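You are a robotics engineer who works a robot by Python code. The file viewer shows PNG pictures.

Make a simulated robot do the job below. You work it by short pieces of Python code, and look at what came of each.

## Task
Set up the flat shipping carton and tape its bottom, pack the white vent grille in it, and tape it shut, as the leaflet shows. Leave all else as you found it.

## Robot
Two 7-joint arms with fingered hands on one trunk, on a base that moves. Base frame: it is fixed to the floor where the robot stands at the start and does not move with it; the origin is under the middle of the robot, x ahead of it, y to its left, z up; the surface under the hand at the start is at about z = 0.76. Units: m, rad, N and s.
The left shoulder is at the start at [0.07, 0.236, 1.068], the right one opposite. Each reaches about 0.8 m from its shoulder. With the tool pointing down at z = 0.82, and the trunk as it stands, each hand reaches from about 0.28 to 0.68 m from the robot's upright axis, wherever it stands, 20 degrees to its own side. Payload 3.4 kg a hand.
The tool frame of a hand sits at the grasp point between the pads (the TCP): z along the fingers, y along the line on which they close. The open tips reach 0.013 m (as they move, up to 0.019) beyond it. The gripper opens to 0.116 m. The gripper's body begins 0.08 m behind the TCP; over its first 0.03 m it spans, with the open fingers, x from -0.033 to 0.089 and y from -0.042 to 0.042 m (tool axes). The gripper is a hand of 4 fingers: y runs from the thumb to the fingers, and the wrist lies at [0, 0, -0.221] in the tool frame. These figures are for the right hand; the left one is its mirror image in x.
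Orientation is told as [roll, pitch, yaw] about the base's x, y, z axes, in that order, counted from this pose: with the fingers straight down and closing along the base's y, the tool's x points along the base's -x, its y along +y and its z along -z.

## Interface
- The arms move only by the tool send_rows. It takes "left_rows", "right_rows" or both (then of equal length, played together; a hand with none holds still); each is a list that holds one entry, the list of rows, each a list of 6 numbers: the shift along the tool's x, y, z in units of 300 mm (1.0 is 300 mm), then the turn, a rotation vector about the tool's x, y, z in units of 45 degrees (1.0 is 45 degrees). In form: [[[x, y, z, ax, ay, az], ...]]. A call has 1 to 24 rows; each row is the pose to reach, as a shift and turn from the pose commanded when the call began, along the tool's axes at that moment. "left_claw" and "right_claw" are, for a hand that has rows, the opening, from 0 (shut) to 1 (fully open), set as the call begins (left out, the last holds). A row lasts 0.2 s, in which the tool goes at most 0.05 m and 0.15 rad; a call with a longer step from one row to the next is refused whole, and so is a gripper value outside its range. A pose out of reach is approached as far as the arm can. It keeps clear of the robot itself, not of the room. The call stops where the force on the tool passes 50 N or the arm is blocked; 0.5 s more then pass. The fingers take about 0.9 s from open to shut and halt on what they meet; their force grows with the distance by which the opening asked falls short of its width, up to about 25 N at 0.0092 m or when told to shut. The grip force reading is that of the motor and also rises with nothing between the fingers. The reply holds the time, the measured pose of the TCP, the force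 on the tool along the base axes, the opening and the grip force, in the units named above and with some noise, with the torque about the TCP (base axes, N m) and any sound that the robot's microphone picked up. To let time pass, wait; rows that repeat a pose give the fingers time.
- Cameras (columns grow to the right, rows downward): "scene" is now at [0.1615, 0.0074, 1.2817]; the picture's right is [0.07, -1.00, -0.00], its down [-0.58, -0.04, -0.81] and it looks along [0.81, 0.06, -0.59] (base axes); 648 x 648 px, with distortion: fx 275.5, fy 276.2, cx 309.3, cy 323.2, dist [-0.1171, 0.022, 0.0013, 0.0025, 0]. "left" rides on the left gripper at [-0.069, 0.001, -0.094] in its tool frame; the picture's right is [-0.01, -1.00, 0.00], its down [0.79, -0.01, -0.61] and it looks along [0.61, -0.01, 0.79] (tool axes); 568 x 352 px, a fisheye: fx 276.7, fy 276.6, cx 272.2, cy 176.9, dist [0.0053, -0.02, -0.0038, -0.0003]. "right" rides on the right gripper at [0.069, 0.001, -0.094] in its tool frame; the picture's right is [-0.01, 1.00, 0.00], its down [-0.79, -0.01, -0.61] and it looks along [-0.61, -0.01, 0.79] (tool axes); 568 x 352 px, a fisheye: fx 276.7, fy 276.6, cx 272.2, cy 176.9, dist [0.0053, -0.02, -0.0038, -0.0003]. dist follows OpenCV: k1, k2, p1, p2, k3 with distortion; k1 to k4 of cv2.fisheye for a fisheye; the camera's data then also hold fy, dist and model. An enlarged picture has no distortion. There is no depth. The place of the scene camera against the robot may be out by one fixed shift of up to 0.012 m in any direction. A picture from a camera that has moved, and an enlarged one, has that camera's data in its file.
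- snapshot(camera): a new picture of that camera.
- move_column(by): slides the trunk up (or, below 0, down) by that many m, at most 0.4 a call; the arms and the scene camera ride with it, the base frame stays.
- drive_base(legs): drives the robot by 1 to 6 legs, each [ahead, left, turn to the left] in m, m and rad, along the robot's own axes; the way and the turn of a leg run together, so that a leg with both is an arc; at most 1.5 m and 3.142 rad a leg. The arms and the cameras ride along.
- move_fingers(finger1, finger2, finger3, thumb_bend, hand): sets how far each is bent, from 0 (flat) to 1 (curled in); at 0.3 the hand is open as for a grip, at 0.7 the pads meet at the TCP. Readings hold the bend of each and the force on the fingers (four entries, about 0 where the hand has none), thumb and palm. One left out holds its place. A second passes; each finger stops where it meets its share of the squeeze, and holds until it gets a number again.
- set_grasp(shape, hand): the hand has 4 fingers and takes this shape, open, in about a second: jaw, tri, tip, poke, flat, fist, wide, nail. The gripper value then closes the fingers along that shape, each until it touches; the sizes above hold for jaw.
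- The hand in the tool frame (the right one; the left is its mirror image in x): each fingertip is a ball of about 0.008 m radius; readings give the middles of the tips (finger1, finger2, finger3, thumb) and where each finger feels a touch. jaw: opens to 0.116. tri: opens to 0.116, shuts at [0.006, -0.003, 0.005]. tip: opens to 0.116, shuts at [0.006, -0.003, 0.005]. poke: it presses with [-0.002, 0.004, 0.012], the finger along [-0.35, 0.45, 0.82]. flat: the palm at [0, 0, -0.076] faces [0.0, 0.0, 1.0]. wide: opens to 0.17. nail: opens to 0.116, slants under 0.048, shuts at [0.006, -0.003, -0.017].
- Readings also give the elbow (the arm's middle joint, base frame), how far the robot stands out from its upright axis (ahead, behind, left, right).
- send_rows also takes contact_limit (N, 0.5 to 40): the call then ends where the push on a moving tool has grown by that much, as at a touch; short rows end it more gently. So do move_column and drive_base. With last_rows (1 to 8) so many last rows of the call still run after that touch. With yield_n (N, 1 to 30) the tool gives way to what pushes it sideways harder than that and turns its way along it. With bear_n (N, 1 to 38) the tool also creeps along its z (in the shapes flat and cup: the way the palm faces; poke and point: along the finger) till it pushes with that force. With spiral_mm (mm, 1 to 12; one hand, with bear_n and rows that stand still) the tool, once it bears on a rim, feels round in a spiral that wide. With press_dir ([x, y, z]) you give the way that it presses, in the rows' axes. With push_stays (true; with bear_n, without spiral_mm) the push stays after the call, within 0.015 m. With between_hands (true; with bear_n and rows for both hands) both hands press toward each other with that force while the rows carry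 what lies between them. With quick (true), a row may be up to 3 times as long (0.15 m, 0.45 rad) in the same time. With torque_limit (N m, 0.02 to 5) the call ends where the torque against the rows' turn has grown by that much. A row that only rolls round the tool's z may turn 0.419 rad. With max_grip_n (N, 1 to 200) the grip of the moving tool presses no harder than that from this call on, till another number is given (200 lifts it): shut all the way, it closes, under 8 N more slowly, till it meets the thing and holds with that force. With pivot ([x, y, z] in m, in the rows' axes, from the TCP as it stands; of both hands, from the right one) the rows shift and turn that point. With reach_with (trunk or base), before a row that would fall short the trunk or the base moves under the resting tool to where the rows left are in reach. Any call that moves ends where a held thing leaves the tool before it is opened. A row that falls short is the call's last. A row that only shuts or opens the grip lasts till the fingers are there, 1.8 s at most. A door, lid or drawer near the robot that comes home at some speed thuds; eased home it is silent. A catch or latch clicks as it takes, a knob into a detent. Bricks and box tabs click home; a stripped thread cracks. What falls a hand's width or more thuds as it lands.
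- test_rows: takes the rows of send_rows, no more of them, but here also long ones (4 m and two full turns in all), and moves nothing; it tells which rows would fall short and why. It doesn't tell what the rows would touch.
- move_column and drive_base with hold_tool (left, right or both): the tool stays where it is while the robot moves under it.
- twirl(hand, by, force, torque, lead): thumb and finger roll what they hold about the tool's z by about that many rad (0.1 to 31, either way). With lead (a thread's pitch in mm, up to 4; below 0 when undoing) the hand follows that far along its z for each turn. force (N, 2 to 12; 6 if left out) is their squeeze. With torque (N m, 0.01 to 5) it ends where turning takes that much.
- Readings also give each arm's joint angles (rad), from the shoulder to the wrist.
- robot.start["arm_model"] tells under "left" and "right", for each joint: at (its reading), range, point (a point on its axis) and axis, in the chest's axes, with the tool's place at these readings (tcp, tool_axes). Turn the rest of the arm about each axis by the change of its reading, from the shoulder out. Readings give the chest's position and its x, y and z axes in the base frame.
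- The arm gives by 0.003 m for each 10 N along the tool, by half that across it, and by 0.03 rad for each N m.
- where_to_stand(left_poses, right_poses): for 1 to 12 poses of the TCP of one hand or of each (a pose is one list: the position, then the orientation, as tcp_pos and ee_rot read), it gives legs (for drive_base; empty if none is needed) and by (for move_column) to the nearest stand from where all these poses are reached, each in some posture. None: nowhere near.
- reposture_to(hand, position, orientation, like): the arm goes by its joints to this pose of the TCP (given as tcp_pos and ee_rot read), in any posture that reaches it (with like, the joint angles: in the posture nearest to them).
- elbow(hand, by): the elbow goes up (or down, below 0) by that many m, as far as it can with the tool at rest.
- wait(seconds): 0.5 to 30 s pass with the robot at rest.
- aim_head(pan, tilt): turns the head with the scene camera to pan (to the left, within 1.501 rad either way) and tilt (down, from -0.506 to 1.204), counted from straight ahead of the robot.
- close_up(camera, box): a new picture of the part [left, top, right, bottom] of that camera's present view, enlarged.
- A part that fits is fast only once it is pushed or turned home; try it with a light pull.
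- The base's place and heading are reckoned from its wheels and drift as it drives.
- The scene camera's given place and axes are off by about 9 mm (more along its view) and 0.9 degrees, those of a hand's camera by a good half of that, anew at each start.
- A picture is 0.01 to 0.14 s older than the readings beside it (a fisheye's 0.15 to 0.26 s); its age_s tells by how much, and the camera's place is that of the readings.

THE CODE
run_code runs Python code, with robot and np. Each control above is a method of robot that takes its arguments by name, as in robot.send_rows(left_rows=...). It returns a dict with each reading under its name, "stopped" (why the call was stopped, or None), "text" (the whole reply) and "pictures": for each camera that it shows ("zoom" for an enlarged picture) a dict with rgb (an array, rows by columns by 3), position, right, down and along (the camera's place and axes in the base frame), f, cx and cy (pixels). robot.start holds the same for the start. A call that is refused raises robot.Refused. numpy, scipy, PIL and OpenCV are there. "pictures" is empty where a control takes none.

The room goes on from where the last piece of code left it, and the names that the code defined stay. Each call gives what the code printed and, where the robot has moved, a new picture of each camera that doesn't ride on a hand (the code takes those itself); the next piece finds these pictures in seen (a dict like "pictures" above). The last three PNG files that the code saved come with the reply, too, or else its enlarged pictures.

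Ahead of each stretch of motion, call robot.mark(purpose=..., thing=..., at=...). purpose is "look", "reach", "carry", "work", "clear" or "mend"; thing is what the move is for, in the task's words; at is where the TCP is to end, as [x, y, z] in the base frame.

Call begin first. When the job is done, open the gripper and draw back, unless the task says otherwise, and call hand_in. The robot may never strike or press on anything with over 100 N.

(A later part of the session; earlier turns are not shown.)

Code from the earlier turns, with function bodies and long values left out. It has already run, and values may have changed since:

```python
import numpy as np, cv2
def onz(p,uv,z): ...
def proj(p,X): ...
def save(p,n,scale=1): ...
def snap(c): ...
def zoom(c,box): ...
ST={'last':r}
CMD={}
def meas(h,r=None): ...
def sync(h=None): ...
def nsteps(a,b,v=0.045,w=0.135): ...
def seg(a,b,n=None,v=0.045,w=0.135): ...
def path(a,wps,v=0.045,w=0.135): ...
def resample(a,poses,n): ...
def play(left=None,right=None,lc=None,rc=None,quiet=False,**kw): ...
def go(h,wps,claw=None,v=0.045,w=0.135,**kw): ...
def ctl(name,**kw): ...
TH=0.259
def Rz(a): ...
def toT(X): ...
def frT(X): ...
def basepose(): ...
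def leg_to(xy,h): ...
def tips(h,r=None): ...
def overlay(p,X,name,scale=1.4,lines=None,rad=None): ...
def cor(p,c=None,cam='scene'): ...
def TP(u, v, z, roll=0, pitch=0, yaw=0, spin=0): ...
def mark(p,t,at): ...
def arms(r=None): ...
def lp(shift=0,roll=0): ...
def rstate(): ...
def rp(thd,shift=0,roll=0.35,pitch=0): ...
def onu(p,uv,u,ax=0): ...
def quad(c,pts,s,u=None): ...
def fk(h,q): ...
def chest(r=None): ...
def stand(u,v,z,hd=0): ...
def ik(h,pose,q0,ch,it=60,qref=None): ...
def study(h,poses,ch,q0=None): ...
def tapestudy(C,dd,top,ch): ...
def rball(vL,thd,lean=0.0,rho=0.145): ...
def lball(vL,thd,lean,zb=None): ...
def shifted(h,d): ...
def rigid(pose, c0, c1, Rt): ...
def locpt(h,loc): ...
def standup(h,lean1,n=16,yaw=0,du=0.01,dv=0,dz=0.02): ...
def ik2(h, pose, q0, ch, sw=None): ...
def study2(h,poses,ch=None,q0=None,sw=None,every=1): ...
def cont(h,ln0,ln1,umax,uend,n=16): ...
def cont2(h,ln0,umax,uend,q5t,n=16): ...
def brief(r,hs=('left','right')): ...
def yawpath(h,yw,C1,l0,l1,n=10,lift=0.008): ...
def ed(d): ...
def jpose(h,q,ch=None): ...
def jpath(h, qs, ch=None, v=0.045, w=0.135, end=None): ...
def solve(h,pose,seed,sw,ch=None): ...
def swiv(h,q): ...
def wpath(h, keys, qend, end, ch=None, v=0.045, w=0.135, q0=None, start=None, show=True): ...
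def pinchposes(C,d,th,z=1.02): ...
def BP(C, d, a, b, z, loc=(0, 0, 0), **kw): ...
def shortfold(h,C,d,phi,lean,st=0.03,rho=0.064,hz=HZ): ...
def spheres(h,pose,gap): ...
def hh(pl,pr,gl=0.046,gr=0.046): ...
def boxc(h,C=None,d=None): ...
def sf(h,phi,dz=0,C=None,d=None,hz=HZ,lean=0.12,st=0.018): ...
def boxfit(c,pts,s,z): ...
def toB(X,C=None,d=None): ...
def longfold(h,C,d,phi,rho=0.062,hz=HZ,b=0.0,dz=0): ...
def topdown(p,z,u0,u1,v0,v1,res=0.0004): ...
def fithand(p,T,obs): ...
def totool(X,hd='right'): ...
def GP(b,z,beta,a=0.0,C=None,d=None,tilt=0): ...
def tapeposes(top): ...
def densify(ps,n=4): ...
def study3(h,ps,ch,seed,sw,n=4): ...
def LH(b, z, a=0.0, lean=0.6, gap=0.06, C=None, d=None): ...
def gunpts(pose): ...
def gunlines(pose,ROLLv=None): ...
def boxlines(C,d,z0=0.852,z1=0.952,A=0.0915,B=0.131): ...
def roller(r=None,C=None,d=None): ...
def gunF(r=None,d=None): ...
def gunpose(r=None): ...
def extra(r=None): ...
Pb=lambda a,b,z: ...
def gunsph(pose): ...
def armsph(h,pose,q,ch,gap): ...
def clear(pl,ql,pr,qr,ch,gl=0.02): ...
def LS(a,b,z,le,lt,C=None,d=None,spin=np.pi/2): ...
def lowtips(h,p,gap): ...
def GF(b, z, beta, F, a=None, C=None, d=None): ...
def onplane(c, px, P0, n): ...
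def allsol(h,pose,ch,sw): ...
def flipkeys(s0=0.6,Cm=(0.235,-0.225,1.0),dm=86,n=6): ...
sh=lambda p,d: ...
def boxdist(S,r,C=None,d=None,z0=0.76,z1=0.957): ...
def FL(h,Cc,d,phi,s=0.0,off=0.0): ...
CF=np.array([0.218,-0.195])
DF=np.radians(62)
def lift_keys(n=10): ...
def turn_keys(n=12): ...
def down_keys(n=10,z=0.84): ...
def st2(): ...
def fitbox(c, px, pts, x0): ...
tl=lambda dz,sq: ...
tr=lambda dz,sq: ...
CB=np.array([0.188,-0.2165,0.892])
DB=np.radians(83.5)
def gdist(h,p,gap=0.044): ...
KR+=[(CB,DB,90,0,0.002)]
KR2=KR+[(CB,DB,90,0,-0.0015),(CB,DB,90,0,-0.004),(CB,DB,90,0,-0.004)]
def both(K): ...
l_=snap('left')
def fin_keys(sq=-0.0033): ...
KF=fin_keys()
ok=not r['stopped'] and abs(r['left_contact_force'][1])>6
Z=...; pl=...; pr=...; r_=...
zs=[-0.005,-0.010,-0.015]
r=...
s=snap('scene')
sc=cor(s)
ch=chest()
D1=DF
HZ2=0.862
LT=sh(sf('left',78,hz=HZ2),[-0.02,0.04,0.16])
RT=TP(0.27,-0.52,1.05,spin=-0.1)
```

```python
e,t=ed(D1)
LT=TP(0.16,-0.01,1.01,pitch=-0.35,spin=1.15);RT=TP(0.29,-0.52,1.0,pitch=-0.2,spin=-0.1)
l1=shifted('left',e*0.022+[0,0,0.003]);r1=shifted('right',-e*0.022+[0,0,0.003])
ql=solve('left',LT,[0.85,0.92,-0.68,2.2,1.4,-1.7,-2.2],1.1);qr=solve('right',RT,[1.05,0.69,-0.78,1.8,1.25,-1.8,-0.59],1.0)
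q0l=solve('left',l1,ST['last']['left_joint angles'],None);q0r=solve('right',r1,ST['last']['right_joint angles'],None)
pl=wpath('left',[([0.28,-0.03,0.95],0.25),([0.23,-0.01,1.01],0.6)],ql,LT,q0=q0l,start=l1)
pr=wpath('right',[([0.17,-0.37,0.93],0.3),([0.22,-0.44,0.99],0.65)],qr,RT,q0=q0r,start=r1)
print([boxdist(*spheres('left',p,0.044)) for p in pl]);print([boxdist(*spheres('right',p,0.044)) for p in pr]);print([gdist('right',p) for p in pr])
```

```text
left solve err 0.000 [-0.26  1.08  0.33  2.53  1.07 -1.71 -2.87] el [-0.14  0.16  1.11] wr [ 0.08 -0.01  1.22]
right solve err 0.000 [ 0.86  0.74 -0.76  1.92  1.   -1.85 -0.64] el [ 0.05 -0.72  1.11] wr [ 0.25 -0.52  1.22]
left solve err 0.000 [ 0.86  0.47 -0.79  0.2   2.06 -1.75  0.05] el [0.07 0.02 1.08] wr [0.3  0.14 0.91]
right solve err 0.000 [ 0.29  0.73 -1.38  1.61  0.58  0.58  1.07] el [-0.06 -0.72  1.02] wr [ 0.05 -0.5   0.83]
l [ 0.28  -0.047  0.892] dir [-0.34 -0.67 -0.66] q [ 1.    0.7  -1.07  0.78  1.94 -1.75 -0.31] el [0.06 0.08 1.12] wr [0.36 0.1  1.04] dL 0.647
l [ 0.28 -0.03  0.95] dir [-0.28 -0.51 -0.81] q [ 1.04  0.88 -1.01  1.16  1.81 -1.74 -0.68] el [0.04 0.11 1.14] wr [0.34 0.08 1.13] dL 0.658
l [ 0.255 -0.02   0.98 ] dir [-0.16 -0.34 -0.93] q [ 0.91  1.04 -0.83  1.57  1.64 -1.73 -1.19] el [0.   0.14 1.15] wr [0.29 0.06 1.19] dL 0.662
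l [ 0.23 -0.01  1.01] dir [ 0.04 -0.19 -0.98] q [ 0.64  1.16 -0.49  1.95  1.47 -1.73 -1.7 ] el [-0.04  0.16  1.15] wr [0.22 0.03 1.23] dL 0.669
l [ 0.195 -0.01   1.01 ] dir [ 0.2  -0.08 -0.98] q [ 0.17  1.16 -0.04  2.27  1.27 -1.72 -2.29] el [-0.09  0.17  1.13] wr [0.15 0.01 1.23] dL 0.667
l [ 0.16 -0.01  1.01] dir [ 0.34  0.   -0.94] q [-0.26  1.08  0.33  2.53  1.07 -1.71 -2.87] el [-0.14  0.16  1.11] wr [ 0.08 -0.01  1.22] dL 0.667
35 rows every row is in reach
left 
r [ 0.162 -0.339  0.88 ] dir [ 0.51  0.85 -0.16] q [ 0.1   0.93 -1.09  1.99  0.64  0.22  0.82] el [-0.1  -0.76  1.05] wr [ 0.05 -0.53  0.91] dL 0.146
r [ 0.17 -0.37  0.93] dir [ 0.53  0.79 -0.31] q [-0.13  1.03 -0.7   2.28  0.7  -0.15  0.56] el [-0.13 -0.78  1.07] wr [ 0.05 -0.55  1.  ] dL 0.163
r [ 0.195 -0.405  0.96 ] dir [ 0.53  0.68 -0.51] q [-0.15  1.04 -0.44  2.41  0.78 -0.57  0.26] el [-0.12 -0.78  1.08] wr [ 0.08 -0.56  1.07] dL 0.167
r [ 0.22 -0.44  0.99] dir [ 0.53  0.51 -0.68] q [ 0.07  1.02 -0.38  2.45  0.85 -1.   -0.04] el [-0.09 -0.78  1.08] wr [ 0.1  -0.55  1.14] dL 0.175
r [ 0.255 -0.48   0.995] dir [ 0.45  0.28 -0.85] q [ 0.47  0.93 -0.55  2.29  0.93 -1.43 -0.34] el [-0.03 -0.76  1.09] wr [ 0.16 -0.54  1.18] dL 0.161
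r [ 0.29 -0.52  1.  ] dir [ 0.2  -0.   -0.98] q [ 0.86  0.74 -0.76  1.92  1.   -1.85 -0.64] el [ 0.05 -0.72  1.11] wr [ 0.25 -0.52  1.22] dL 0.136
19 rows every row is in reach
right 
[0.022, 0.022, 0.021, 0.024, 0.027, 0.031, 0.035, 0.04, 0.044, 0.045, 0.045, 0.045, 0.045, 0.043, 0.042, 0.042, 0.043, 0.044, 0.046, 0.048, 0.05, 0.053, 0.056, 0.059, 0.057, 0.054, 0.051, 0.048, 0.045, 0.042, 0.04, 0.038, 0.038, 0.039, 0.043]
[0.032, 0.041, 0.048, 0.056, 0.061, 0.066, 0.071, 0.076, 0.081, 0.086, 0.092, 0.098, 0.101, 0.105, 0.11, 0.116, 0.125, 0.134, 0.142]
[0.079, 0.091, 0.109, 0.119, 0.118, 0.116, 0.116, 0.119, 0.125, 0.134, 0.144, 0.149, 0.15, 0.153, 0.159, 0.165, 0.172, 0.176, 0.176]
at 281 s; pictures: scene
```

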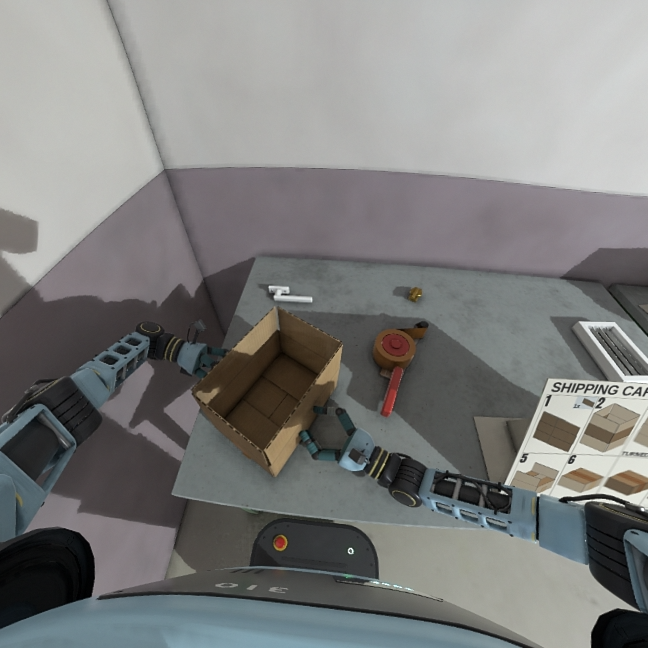

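```python
LT=pl[21];l1=shifted('left',e*0.016+[0,0,0.008])
print(toT(LT[0]))
PL=[l1]+pl[:22];PR=[r1]+resample(r1,pr,22)
mark('clear','let go of the carton',RT[0])
r=play(left=PL,right=PR,quiet=True);print(r['stopped']);arms()
Z=zoom('scene',[170,290,370,490]);Zbox=cor(Z);save(Z,'a.png',1.4)
if not r['stopped']:
    mark('reach','the white vent grille',frT([0.46,-1.22,0.79]))
    r=ctl('move_column',by=0.11);print(r['stopped']);sync();arms()
    print(min((spheres(h,meas(h),0.044)[0][:,2]-spheres(h,meas(h),0.044)[1]).min() for h in CMD))
```

```text
[ 0.2406 -0.0142  0.9973]
None
  left tcp [ 0.2395 -0.0157  0.9968] wrist [0.2505 0.0392 1.2106] elbow [-0.0288  0.1675  1.1877] leaflet d 0.664 q [1.056, 1.23, -1.026, 1.822, 1.663, -1.578, -1.48]
  right tcp [ 0.2889 -0.5192  1.001 ] wrist [ 0.2439 -0.5186  1.2174] elbow [ 0.0488 -0.7336  1.1177] leaflet d 0.142 q [0.923, 0.794, -0.84, 1.943, 1.056, -1.805, -0.588]
None
  left tcp [ 0.2403 -0.0146  1.1058] wrist [0.2518 0.0405 1.3195] elbow [-0.0252  0.168   1.2982] leaflet d 0.669 q [1.08, 1.232, -1.051, 1.819, 1.674, -1.574, -1.48]
  right tcp [ 0.2895 -0.5188  1.11  ] wrist [ 0.2445 -0.5182  1.3264] elbow [ 0.0499 -0.7313  1.2311] leaflet d 0.205 q [0.927, 0.792, -0.84, 1.944, 1.058, -1.806, -0.585]
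1.0828796426833758
at 288 s; pictures: scene, a.png
```

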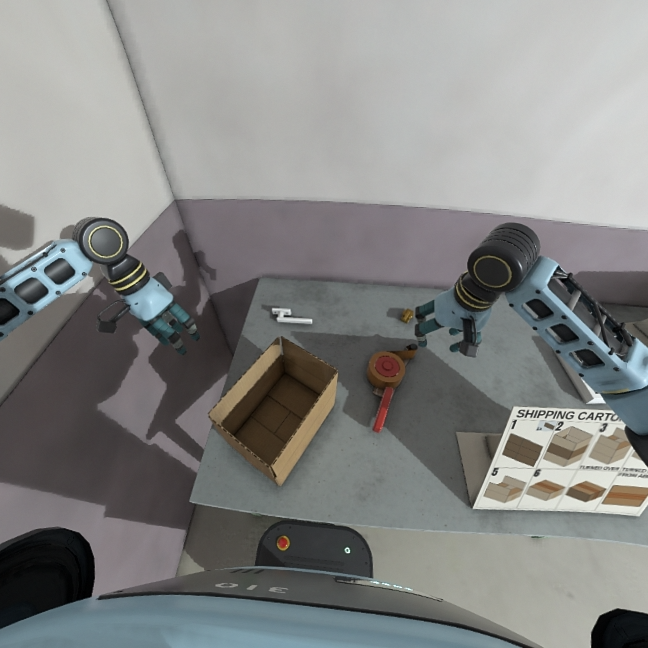

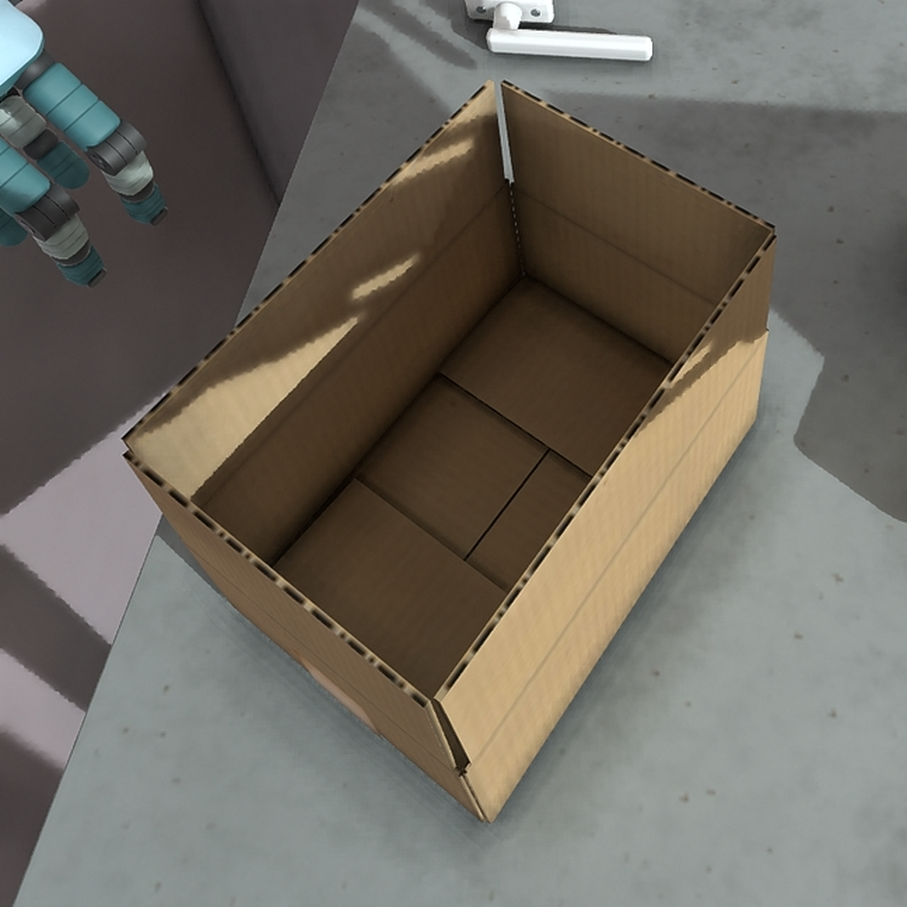

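```python
qb=boxfit(Zbox,[[437,702],[776,231],[495,80],[120,447]],1.4,0.952)
r=ctl('drive_base',legs=[leg_to(frT([-0.135,-0.96,0]),TH+0.25)]);print(r['stopped']);sync();arms();print(toT(chest()[0]),basepose()[2]-TH)
r=ctl('aim_head',pan=-0.6,tilt=0.85)
s=snap('scene');sc=cor(s);pp=proj(sc,frT([[0.458,-1.204,0.78]]))[0];print(pp)
Z=zoom('scene',[pp[0]-48,pp[1]-48,pp[0]+48,pp[1]+48]);save(Z,'a.png',1.5)
```

```text
[[ 0.0625 -0.2167  0.952 ]
 [ 0.292  -0.3357  0.952 ]
 [ 0.3803 -0.1791  0.952 ]
 [ 0.1494 -0.0587  0.952 ]] [0.2585 0.1798 0.2604] [-27.3886  60.5661 152.469 ] [ 0.2214 -0.1979  0.952 ]
None
  left tcp [ 0.2201 -0.555   1.1046] wrist [ 0.2177 -0.4984  1.3182] elbow [-0.0892 -0.4473  1.2968] leaflet d 0.147 q [1.08, 1.234, -1.051, 1.82, 1.674, -1.574, -1.48]
  right tcp [ 0.3926 -1.0305  1.1107] wrist [ 0.3493 -1.0408  1.3272] elbow [ 0.2108 -1.2985  1.2282] leaflet d 0.221 q [0.927, 0.792, -0.84, 1.944, 1.058, -1.808, -0.585]
[-0.1299 -0.958   1.339 ] 0.256
[329.5996 355.5156]
at 294 s; pictures: scene, a.png
```

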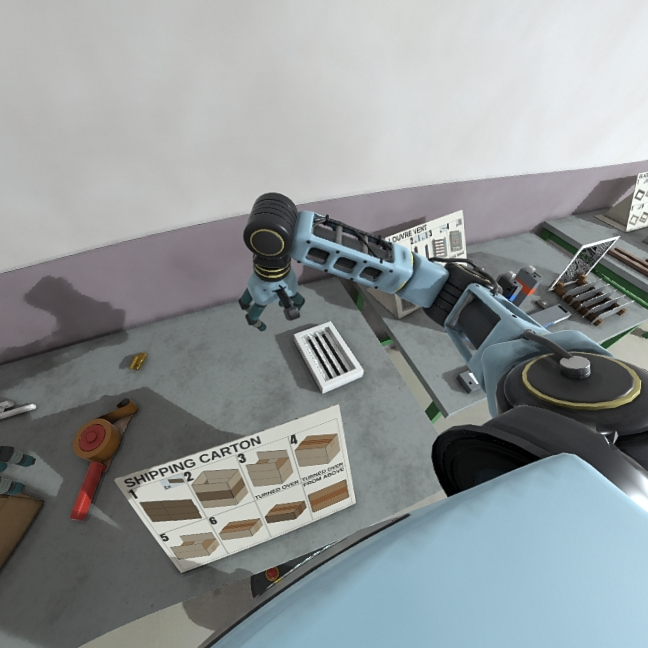

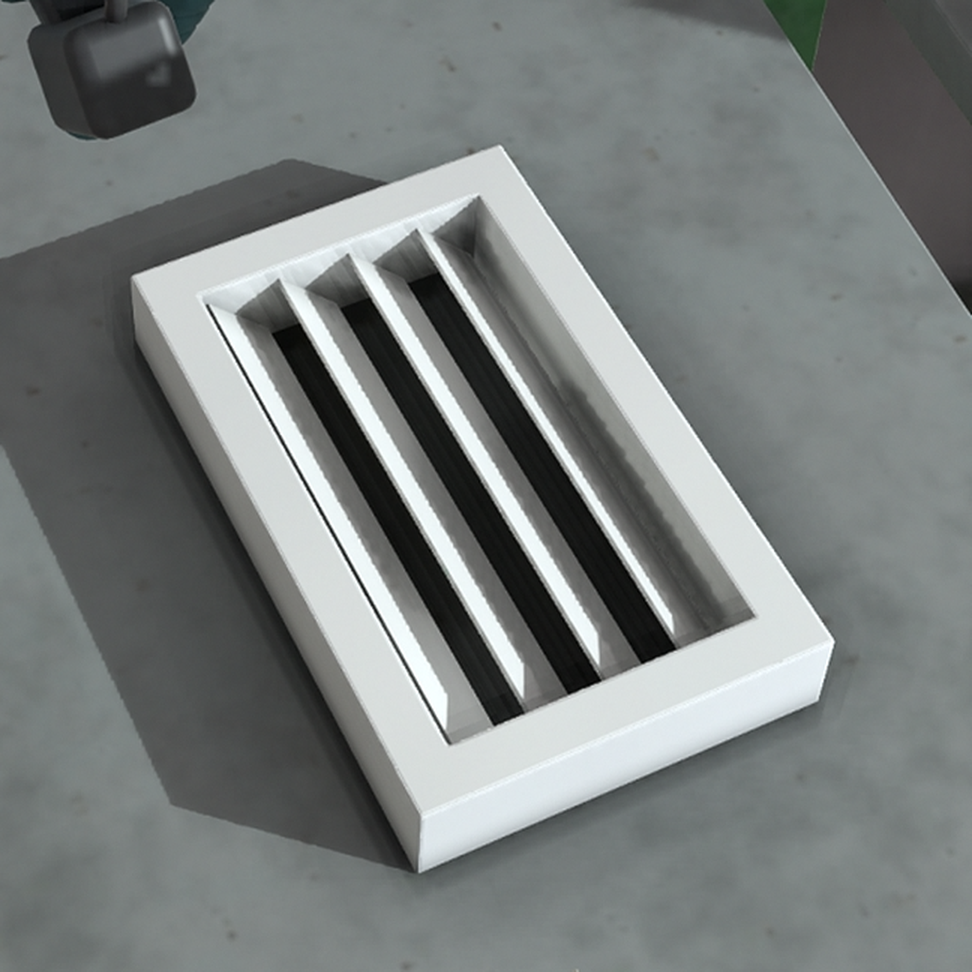

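```python
Zg=cor(Z)
for zt in (0.795,0.797):
    o=toT(onz(Zg,np.array([[132,277],[501,146],[834,640],[421,813]])/1.5,zt));print(np.round(o,4))
print(np.round(toT(onz(Zg,np.array([[818,703],[418,873]])/1.5,0.76)),4))
i_=toT(onz(Zg,np.array([[198,293],[480,196],[755,617],[450,744]])/1.5,0.797))
CG=o.mean(0);L_=(o[0]+o[1]-o[2]-o[3])/2;W_=(o[0]+o[3]-o[1]-o[2])/2;AG=np.arctan2(L_[1],L_[0]);print(CG,np.linalg.norm(L_),np.linalg.norm(W_),AG,np.arctan2(-W_[0],W_[1]))
toG=lambda X:(np.atleast_2d(X)-CG*[1,1,0])@Rz(AG)
print(np.round(toG(o),4));print(np.round(toG(i_),4))
P0=(i_[0]+i_[1])/2;n_=Rz(AG)[:,0]
print(np.round(toG(onplane(Zg,np.array([[207,304],[280,279],[350,254],[420,229],[272,333],[340,308],[406,283],[472,258]])/1.5,P0,n_)),4))
r_=snap('right');save(r_,'b.png',1.6)
Z2=zoom('scene',[295,322,340,367]);save(Z2,'a.png',1.4)
```

```text
[[ 0.5683 -1.1189  0.795 ]
 [ 0.5794 -1.258   0.795 ]
 [ 0.3615 -1.2759  0.795 ]
 [ 0.3509 -1.1373  0.795 ]]
[[ 0.5668 -1.1185  0.797 ]
 [ 0.5778 -1.2572  0.797 ]
 [ 0.3605 -1.275   0.797 ]
 [ 0.35   -1.1369  0.797 ]]
[[ 0.36   -1.2751  0.76  ]
 [ 0.3495 -1.1368  0.76  ]]
[ 0.4638 -1.1969  0.797 ] 0.21782339451634308 0.13885155258934873 0.08321803106160142 0.0774672201139226
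[[ 0.1092  0.0696  0.797 ]
 [ 0.1086 -0.0696  0.797 ]
 [-0.1094 -0.0693  0.797 ]
 [-0.1084  0.0693  0.797 ]]
[[ 0.0936  0.0522  0.797 ]
 [ 0.0914 -0.0525  0.797 ]
 [-0.0925 -0.0518  0.797 ]
 [-0.092   0.0517  0.797 ]]
[[ 0.0925  0.0496  0.7908]
 [ 0.0925  0.0226  0.79  ]
 [ 0.0925 -0.0036  0.7897]
 [ 0.0925 -0.0303  0.7894]
 [ 0.0925  0.026   0.7616]
 [ 0.0925 -0.      0.7615]
 [ 0.0925 -0.0256  0.7619]
 [ 0.0925 -0.0516  0.7622]]
at 294 s; pictures: b.png, a.png
```

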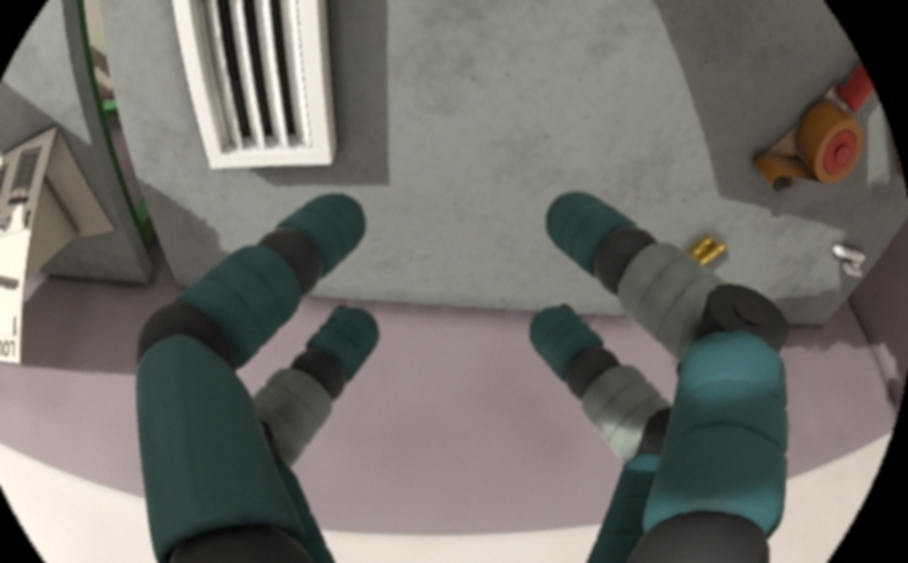

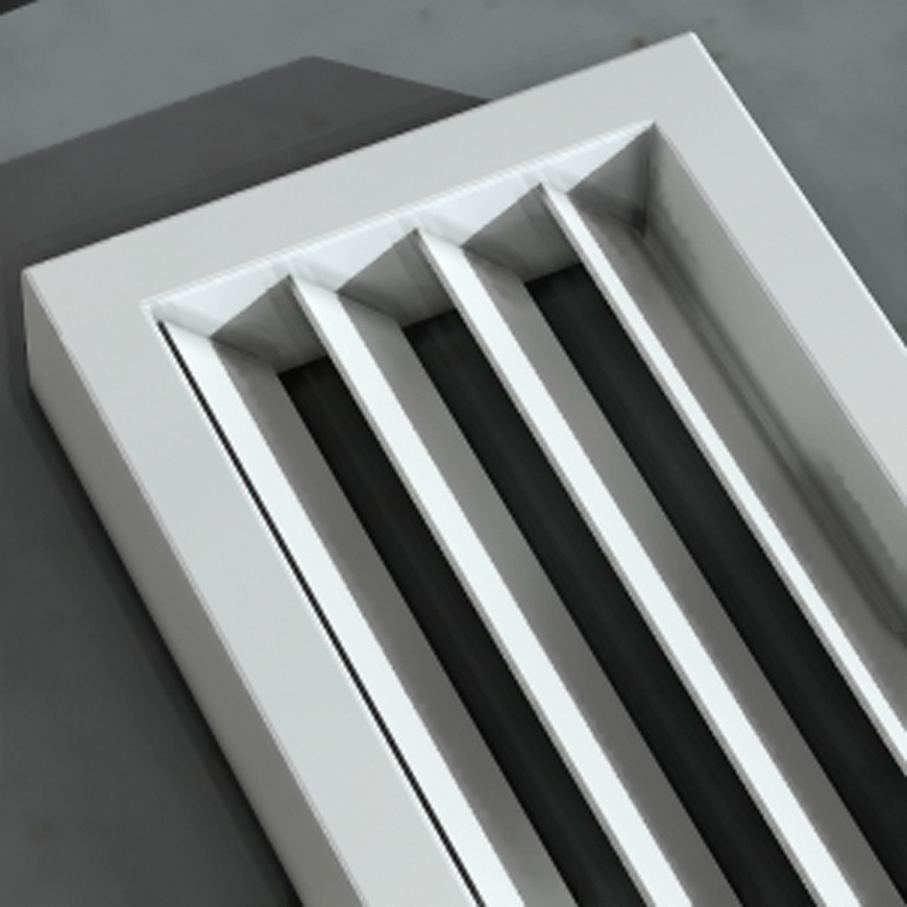

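```python
AG=0.080
def GG(x,y,z): return TP(*(CG*[1,1,0]+Rz(AG)@np.array([x,y,0])+[0,0,z]),spin=AG)
GR=GG(-0.008,-0.0255,0.791)
mark('reach','the white vent grille',GR[0])
r=ctl('move_column',by=-0.05);sync();arms()
pr=path(CMD['right'],[GG(-0.008,-0.015,0.92),GG(-0.008,-0.0255,0.835)])
study2('right',pr+[GR],every=3)
r=play(right=pr,rc=0.895,quiet=True);print(r['stopped']);arms()
r_=snap('right');Rg=cor(r_,cam='right');save(r_,'a.png',1.6)
print(np.round(toG(toT(tips('right'))),4))
gl=lambda y,z:(frT(CG*[1,1,0]+Rz(AG)@[-0.09,y,0]+[0,0,z]),frT(CG*[1,1,0]+Rz(AG)@[0.09,y,0]+[0,0,z]))
Zr=zoom('right',[130,0,430,300]);Zrc=cor(Zr,cam='right')
overlay(Zrc,[GR[0]],'b.png',1.6,lines=[gl(y,0.797) for y in (-0.0695,-0.052,0.052,0.0695)]+[gl(y,0.79) for y in (0.0226,-0.0036,-0.0303)])
```

```text
left tcp [ 0.2194 -0.5565  1.0578] wrist [ 0.2169 -0.5002  1.2715] elbow [-0.084  -0.4473  1.2475] leaflet d 0.128 q [1.084, 1.236, -1.052, 1.82, 1.676, -1.574, -1.48]
  right tcp [ 0.3932 -1.0328  1.0604] wrist [ 0.3497 -1.043   1.2768] elbow [ 0.2111 -1.2997  1.1815] leaflet d 0.208 q [0.93, 0.794, -0.843, 1.944, 1.059, -1.806, -0.583]
r 2 tcp [ 0.425 -1.123  0.99 ] err 0.000 sw 1.08 q [ 0.71  0.88 -0.69  1.73  1.03 -1.69 -0.88] el [ 0.18 -1.33  1.16] wr [ 0.4  -1.13  1.21] dL 0.214
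r 5 tcp [ 0.457 -1.213  0.92 ] err 0.000 sw 1.08 q [ 0.65  0.85 -0.62  1.34  1.   -1.59 -1.19] el [ 0.17 -1.33  1.15] wr [ 0.46 -1.21  1.14] dL 0.220
r 8 tcp [ 0.458 -1.223  0.791] err 0.000 sw 1.08 q [ 0.62  0.66 -0.7   0.91  0.92 -1.27 -1.37] el [ 0.18 -1.28  1.12] wr [ 0.46 -1.22  1.01] dL 0.170
None
  left tcp [ 0.2198 -0.5572  1.0558] wrist [ 0.2174 -0.501   1.2695] elbow [-0.084  -0.4473  1.2475] leaflet d 0.127 q [1.082, 1.236, -1.052, 1.82, 1.674, -1.573, -1.48]
  right tcp [ 0.4556 -1.224   0.8362] wrist [ 0.4563 -1.2244  1.0572] elbow [ 0.1779 -1.3197  1.1455] leaflet d 0.206 q [0.681, 0.838, -0.864, 1.14, 1.079, -1.321, -1.234]
[[-0.0292  0.0339  0.8309]
 [ 0.0089  0.0333  0.8319]
 [ 0.0087 -0.0864  0.831 ]
 [-0.0281 -0.086   0.8305]]
at 298 s; pictures: scene, a.png, b.png
```

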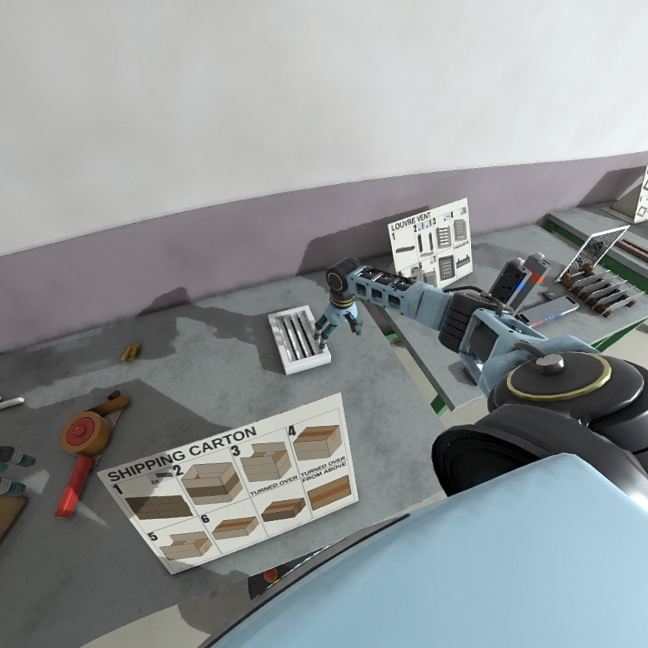

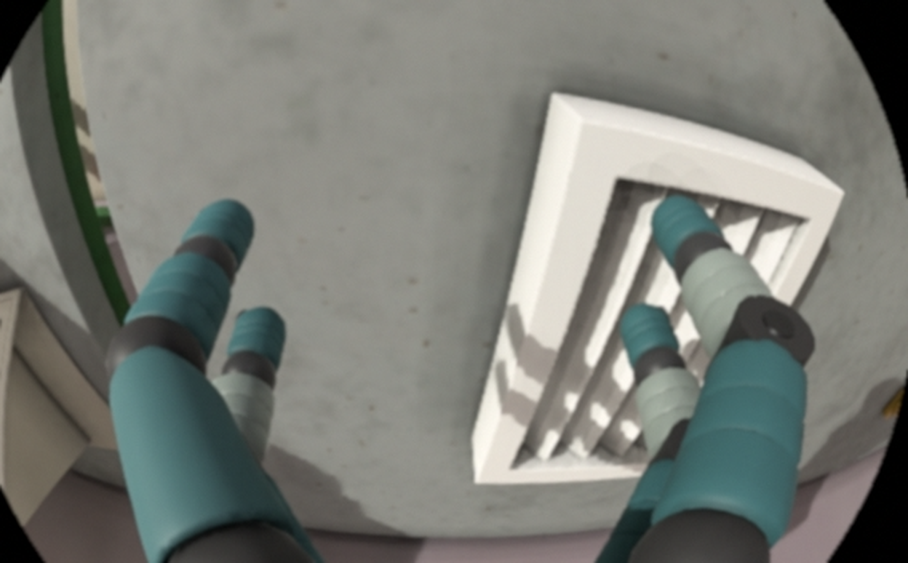

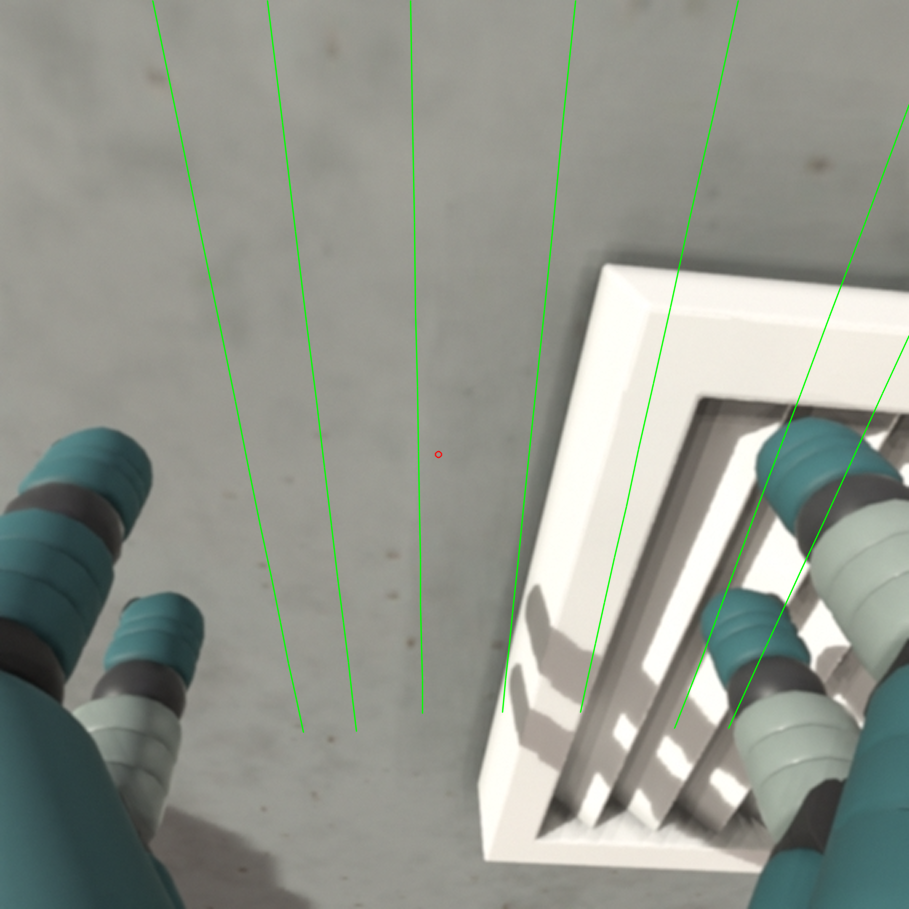

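```python
print(ST['last']['text'])
Z=zoom('scene',[255,292,351,388]);save(Z,'a.png',1.5);Zg=cor(Z)
s=snap('scene');sc=cor(s);print(toT(onz(sc,np.array([[130,353],[171,573]]),0.765)))
o2=toT(onz(Rg,np.array([[583,120],[843,193],[478,482]])/1.6,0.797));print(o2)
```

```text
clock: 297.6
left_tcp_pos: [0.6326, -0.2959, 1.0558]
left_ee_rot: [0.25, 0.062, -3.077]
left_contact_force: [0.9, -0.2, -0.1]
left_ft_torque: [0.01, -0.01, 0.01]
left_finger_gap: 0.0438
left_grip_force: 0.1
left_shape: jaw
left_bend: [0.55, 0.55, 0.55, 0.55]
left_finger forces: [0.0, 0.0, 0.1, 0.0, 0.1, 0.0]
left_fingertips: [[-0.0196, 0.0304, 0.0058], [0.0187, 0.0289, 0.0039], [0.0188, -0.0303, 0.0049], [-0.0192, -0.0296, 0.0052]]
left_joint angles: [1.082, 1.236, -1.052, 1.82, 1.674, -1.573, -1.48]
left_elbow: [0.3108, -0.2675, 1.2475]
right_tcp_pos: [1.0313, -0.8801, 0.8362]
right_ee_rot: [0.002, 0.003, 0.335]
right_contact_force: [0.4, -0.8, 0.2]
right_ft_torque: [0.0, -0.03, 0.02]
right_finger_gap: 0.1048
right_grip_force: 0.0
right_shape: jaw
right_bend: [0.34, 0.34, 0.35, 0.34]
right_finger forces: [0.0, 0.1, 0.0, 0.1, 0.1, 0.1]
right_fingertips: [[0.0191, 0.0602, 0.0055], [-0.019, 0.0597, 0.0044], [-0.0193, -0.06, 0.005], [0.0175, -0.0597, 0.0056]]
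right_joint angles: [0.681, 0.838, -0.864, 1.14, 1.079, -1.321, -1.234]
right_elbow: [0.7874, -1.0437, 1.1455]
right joints allow a turn about the tool's z of: [5.061, -1.745]
trunk travel left (down, up): [-0.796, 0.144]
robot x, y, heading: [0.394, -0.7778, 0.515]
stands out: [0.544, 0.263, 0.555, 0.498]
chest position: [0.3972, -0.7751, 1.2894]
chest axes: [[0.8701, 0.4929, -0.0025], [-0.4929, 0.8701, 0.0], [0.0022, 0.0012, 1.0]]
head pan, tilt: [-0.6, 0.85]
stops so far: 2, the hardest at 62 N
[[ 0.666  -0.5817  0.765 ]
 [ 0.0474 -0.6834  0.765 ]]
[[ 0.4194 -1.1847  0.797 ]
 [ 0.4221 -1.0485  0.797 ]
 [ 0.637  -1.1881  0.797 ]]
at 298 s; pictures: a.png
```

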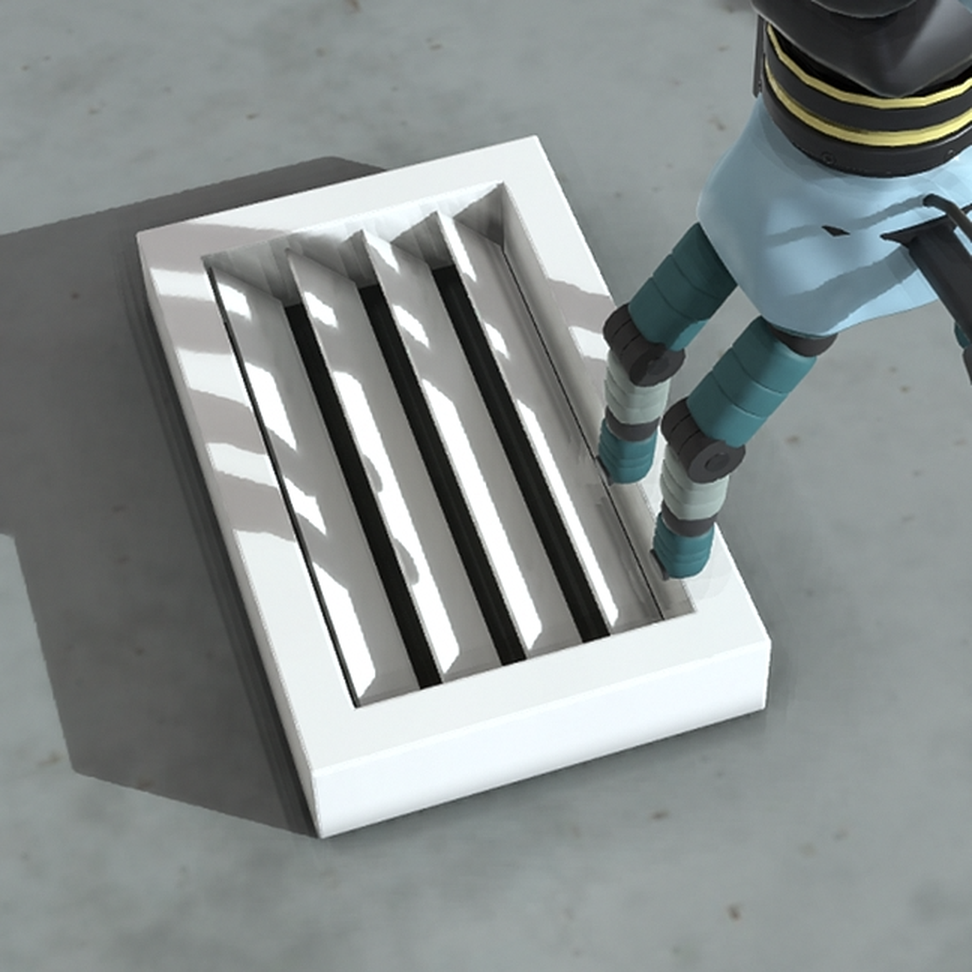

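```python
o=toT(onz(Zg,np.array([[137,234],[536,136],[771,640],[313,770]])/1.5,0.797));print(np.round(o,4))
CG=o.mean(0);L_=(o[0]+o[1]-o[2]-o[3])/2;W_=(o[0]+o[3]-o[1]-o[2])/2;AG=(2*np.arctan2(L_[1],L_[0])+np.arctan2(-W_[0],W_[1]))/3;print(CG,np.linalg.norm(L_),np.linalg.norm(W_),AG)
GX=-0.018
GR=GG(GX,-0.0255,0.791)
mark('reach','the white vent grille',GR[0])
r=go('right',[GG(GX,-0.0255,0.872)],quiet=True);print(r['stopped'])
r=ctl('move_column',by=-0.04);sync();arms()
r_=snap('right');Rg=cor(r_,cam='right');save(r_,'a.png',1.6)
print(np.round(toG(toT(tips('right'))),4))
Zr=zoom('right',[130,0,430,300]);Zrc=cor(Zr,cam='right')
overlay(Zrc,[GR[0]],'b.png',1.6,lines=[gl(y,0.797) for y in (-0.0695,-0.052,0.052,0.0695)]+[gl(y,0.79) for y in (0.0226,-0.0036,-0.0303)])
```

```text
[[ 0.6371 -1.054   0.797 ]
 [ 0.6338 -1.1934  0.797 ]
 [ 0.4157 -1.1888  0.797 ]
 [ 0.4197 -1.0501  0.797 ]]
[ 0.5266 -1.1216  0.797 ] 0.21784200206306611 0.1391056605795529 -0.021653287928262478
None
  left tcp [ 0.2197 -0.5579  1.0167] wrist [ 0.2173 -0.5017  1.2304] elbow [-0.0852 -0.4447  1.211 ] leaflet d 0.124 q [1.086, 1.237, -1.058, 1.822, 1.676, -1.569, -1.48]
  right tcp [ 0.5059 -1.1471  0.8316] wrist [ 0.5057 -1.1467  1.0526] elbow [ 0.2217 -1.2505  1.1191] leaflet d 0.159 q [0.915, 0.59, -0.923, 0.892, 1.011, -1.412, -1.119]
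[[-0.039   0.0343  0.826 ]
 [-0.0009  0.0336  0.8271]
 [-0.001  -0.0861  0.8267]
 [-0.0378 -0.0856  0.8261]]
at 301 s; pictures: scene, a.png, b.png
```

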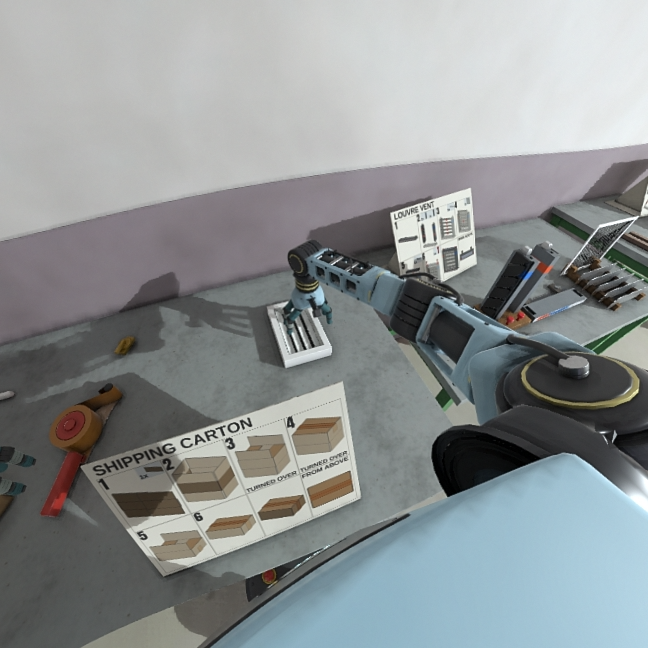

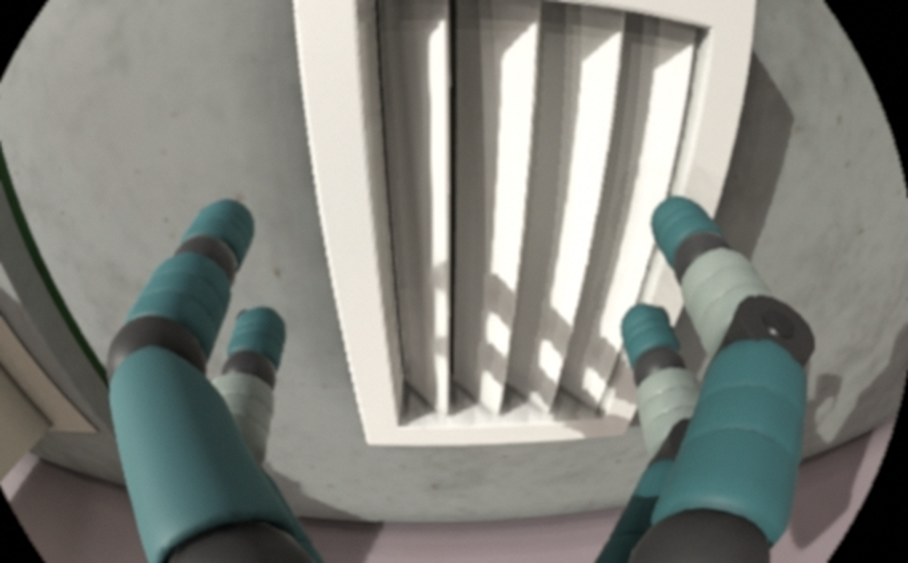

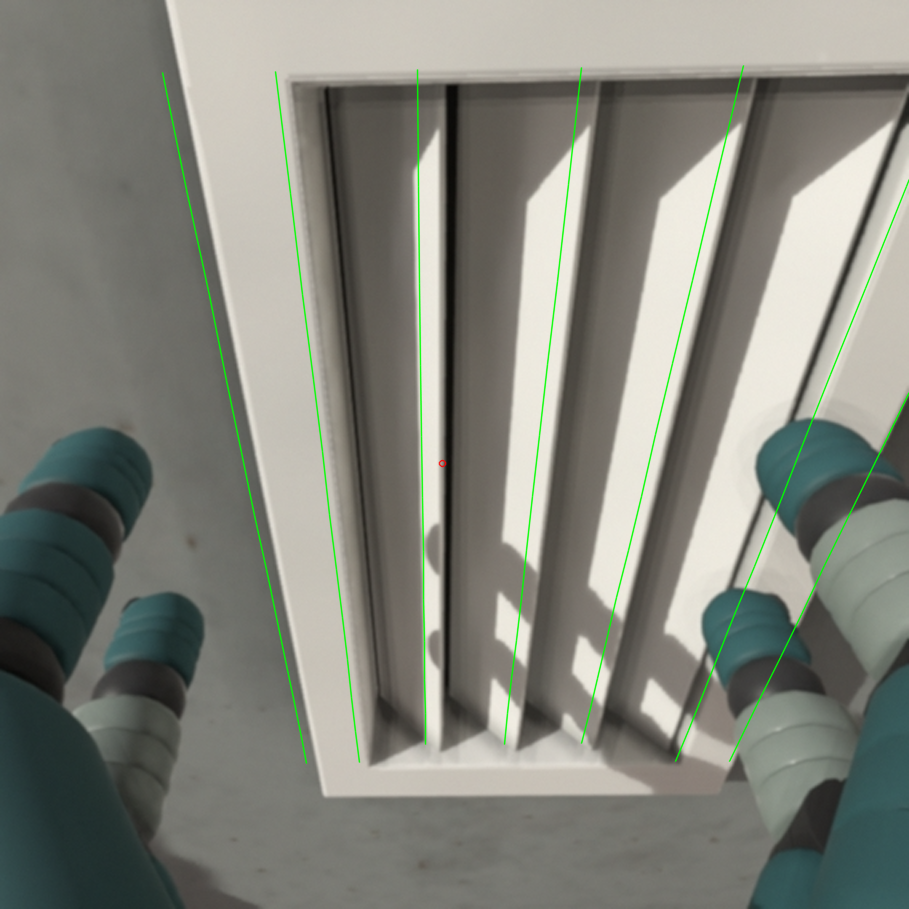

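```python
for z in (0.797,0.794):
    print(np.round(toG(toT(onz(Zrc,np.array([[178,68],[324,795],[290,79],[371,765],[681,764],[724,793]])/1.6,z))),4))
print(np.round(toG(toT(onz(Zrc,np.array([[755,80],[598,748],[906,90],[670,750],[444,88],[443,750]])/1.6,0.788))),4))
overlay(Zrc,tips('right'),'b.png',1.6,rad=0.008)
```

```text
[[-0.0905 -0.067   0.797 ]
 [ 0.1089 -0.0658  0.797 ]
 [-0.089  -0.05    0.797 ]
 [ 0.0913 -0.0483  0.797 ]
 [ 0.0914  0.054   0.797 ]
 [ 0.1086  0.073   0.797 ]]
[[-0.0906 -0.0679  0.794 ]
 [ 0.1138 -0.0667  0.794 ]
 [-0.089  -0.0505  0.794 ]
 [ 0.0957 -0.0488  0.794 ]
 [ 0.0959  0.0561  0.794 ]
 [ 0.1135  0.0755  0.794 ]]
[[-0.0881  0.0258  0.788 ]
 [ 0.0952  0.0293  0.788 ]
 [-0.0865  0.0515  0.788 ]
 [ 0.0965  0.0544  0.788 ]
 [-0.0876 -0.0259  0.788 ]
 [ 0.096  -0.0243  0.788 ]]
at 301 s; pictures: b.png
```

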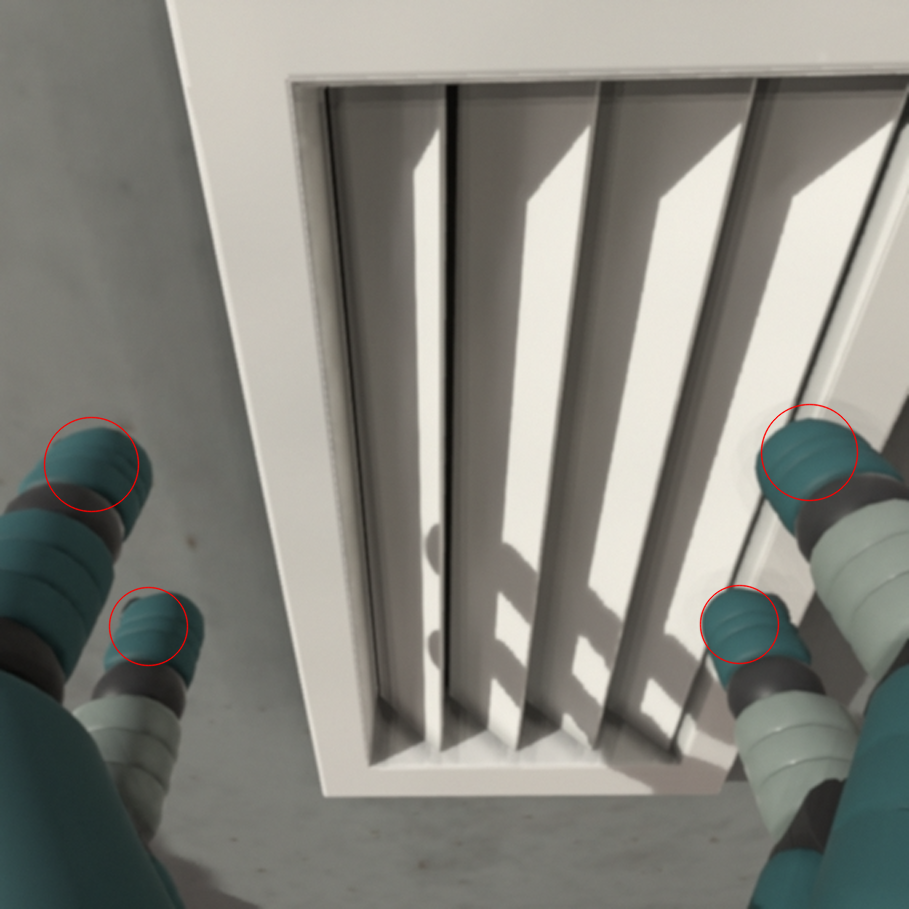

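```python
CG=CG+Rz(AG)@np.array([0,0.0035,0]);AG+=0.010
r=go('right',[GG(GX+0.002,-0.0245,0.812)],v=0.02,quiet=True)
r=go('right',[GG(GX+0.002,-0.0245,0.7915)],v=0.005,contact_limit=4,quiet=True);print(r['stopped'],r['right_contact_force'],r['right_finger forces']);print(np.round(toG(toT(tips('right'))),4))
r_=snap('right');save(r_,'a.png',1.6)
if meas('right')[0][2]<0.7945:
    r=play(right=[GG(GX+0.002,-0.0245,0.790),GG(GX+0.002,-0.024,0.789),GG(GX+0.002,-0.0235,0.789),GG(GX+0.002,-0.0235,0.789),GG(GX+0.002,-0.0235,0.789)],rc=0.6,max_grip_n=14,quiet=True)
    brief(r,['right']);print(np.round(toG(toT(tips('right'))),4))
    r_=snap('right');save(r_,'b.png',1.6)
```

```text
stopped in row 5 (right hand): the force on the tool changed by as much as was asked; the commanded pose now lies on the row's line, as far along as the tool got [1.0, -2.3, 0.5] [0.0, 1.1, 0.0, 0.1, 0.0, 0.0]
[[-0.0343  0.0343  0.7926]
 [ 0.0036  0.0336  0.7924]
 [ 0.0041 -0.0849  0.7917]
 [-0.0327 -0.0846  0.7913]]
at 303 s; pictures: scene, a.png
```

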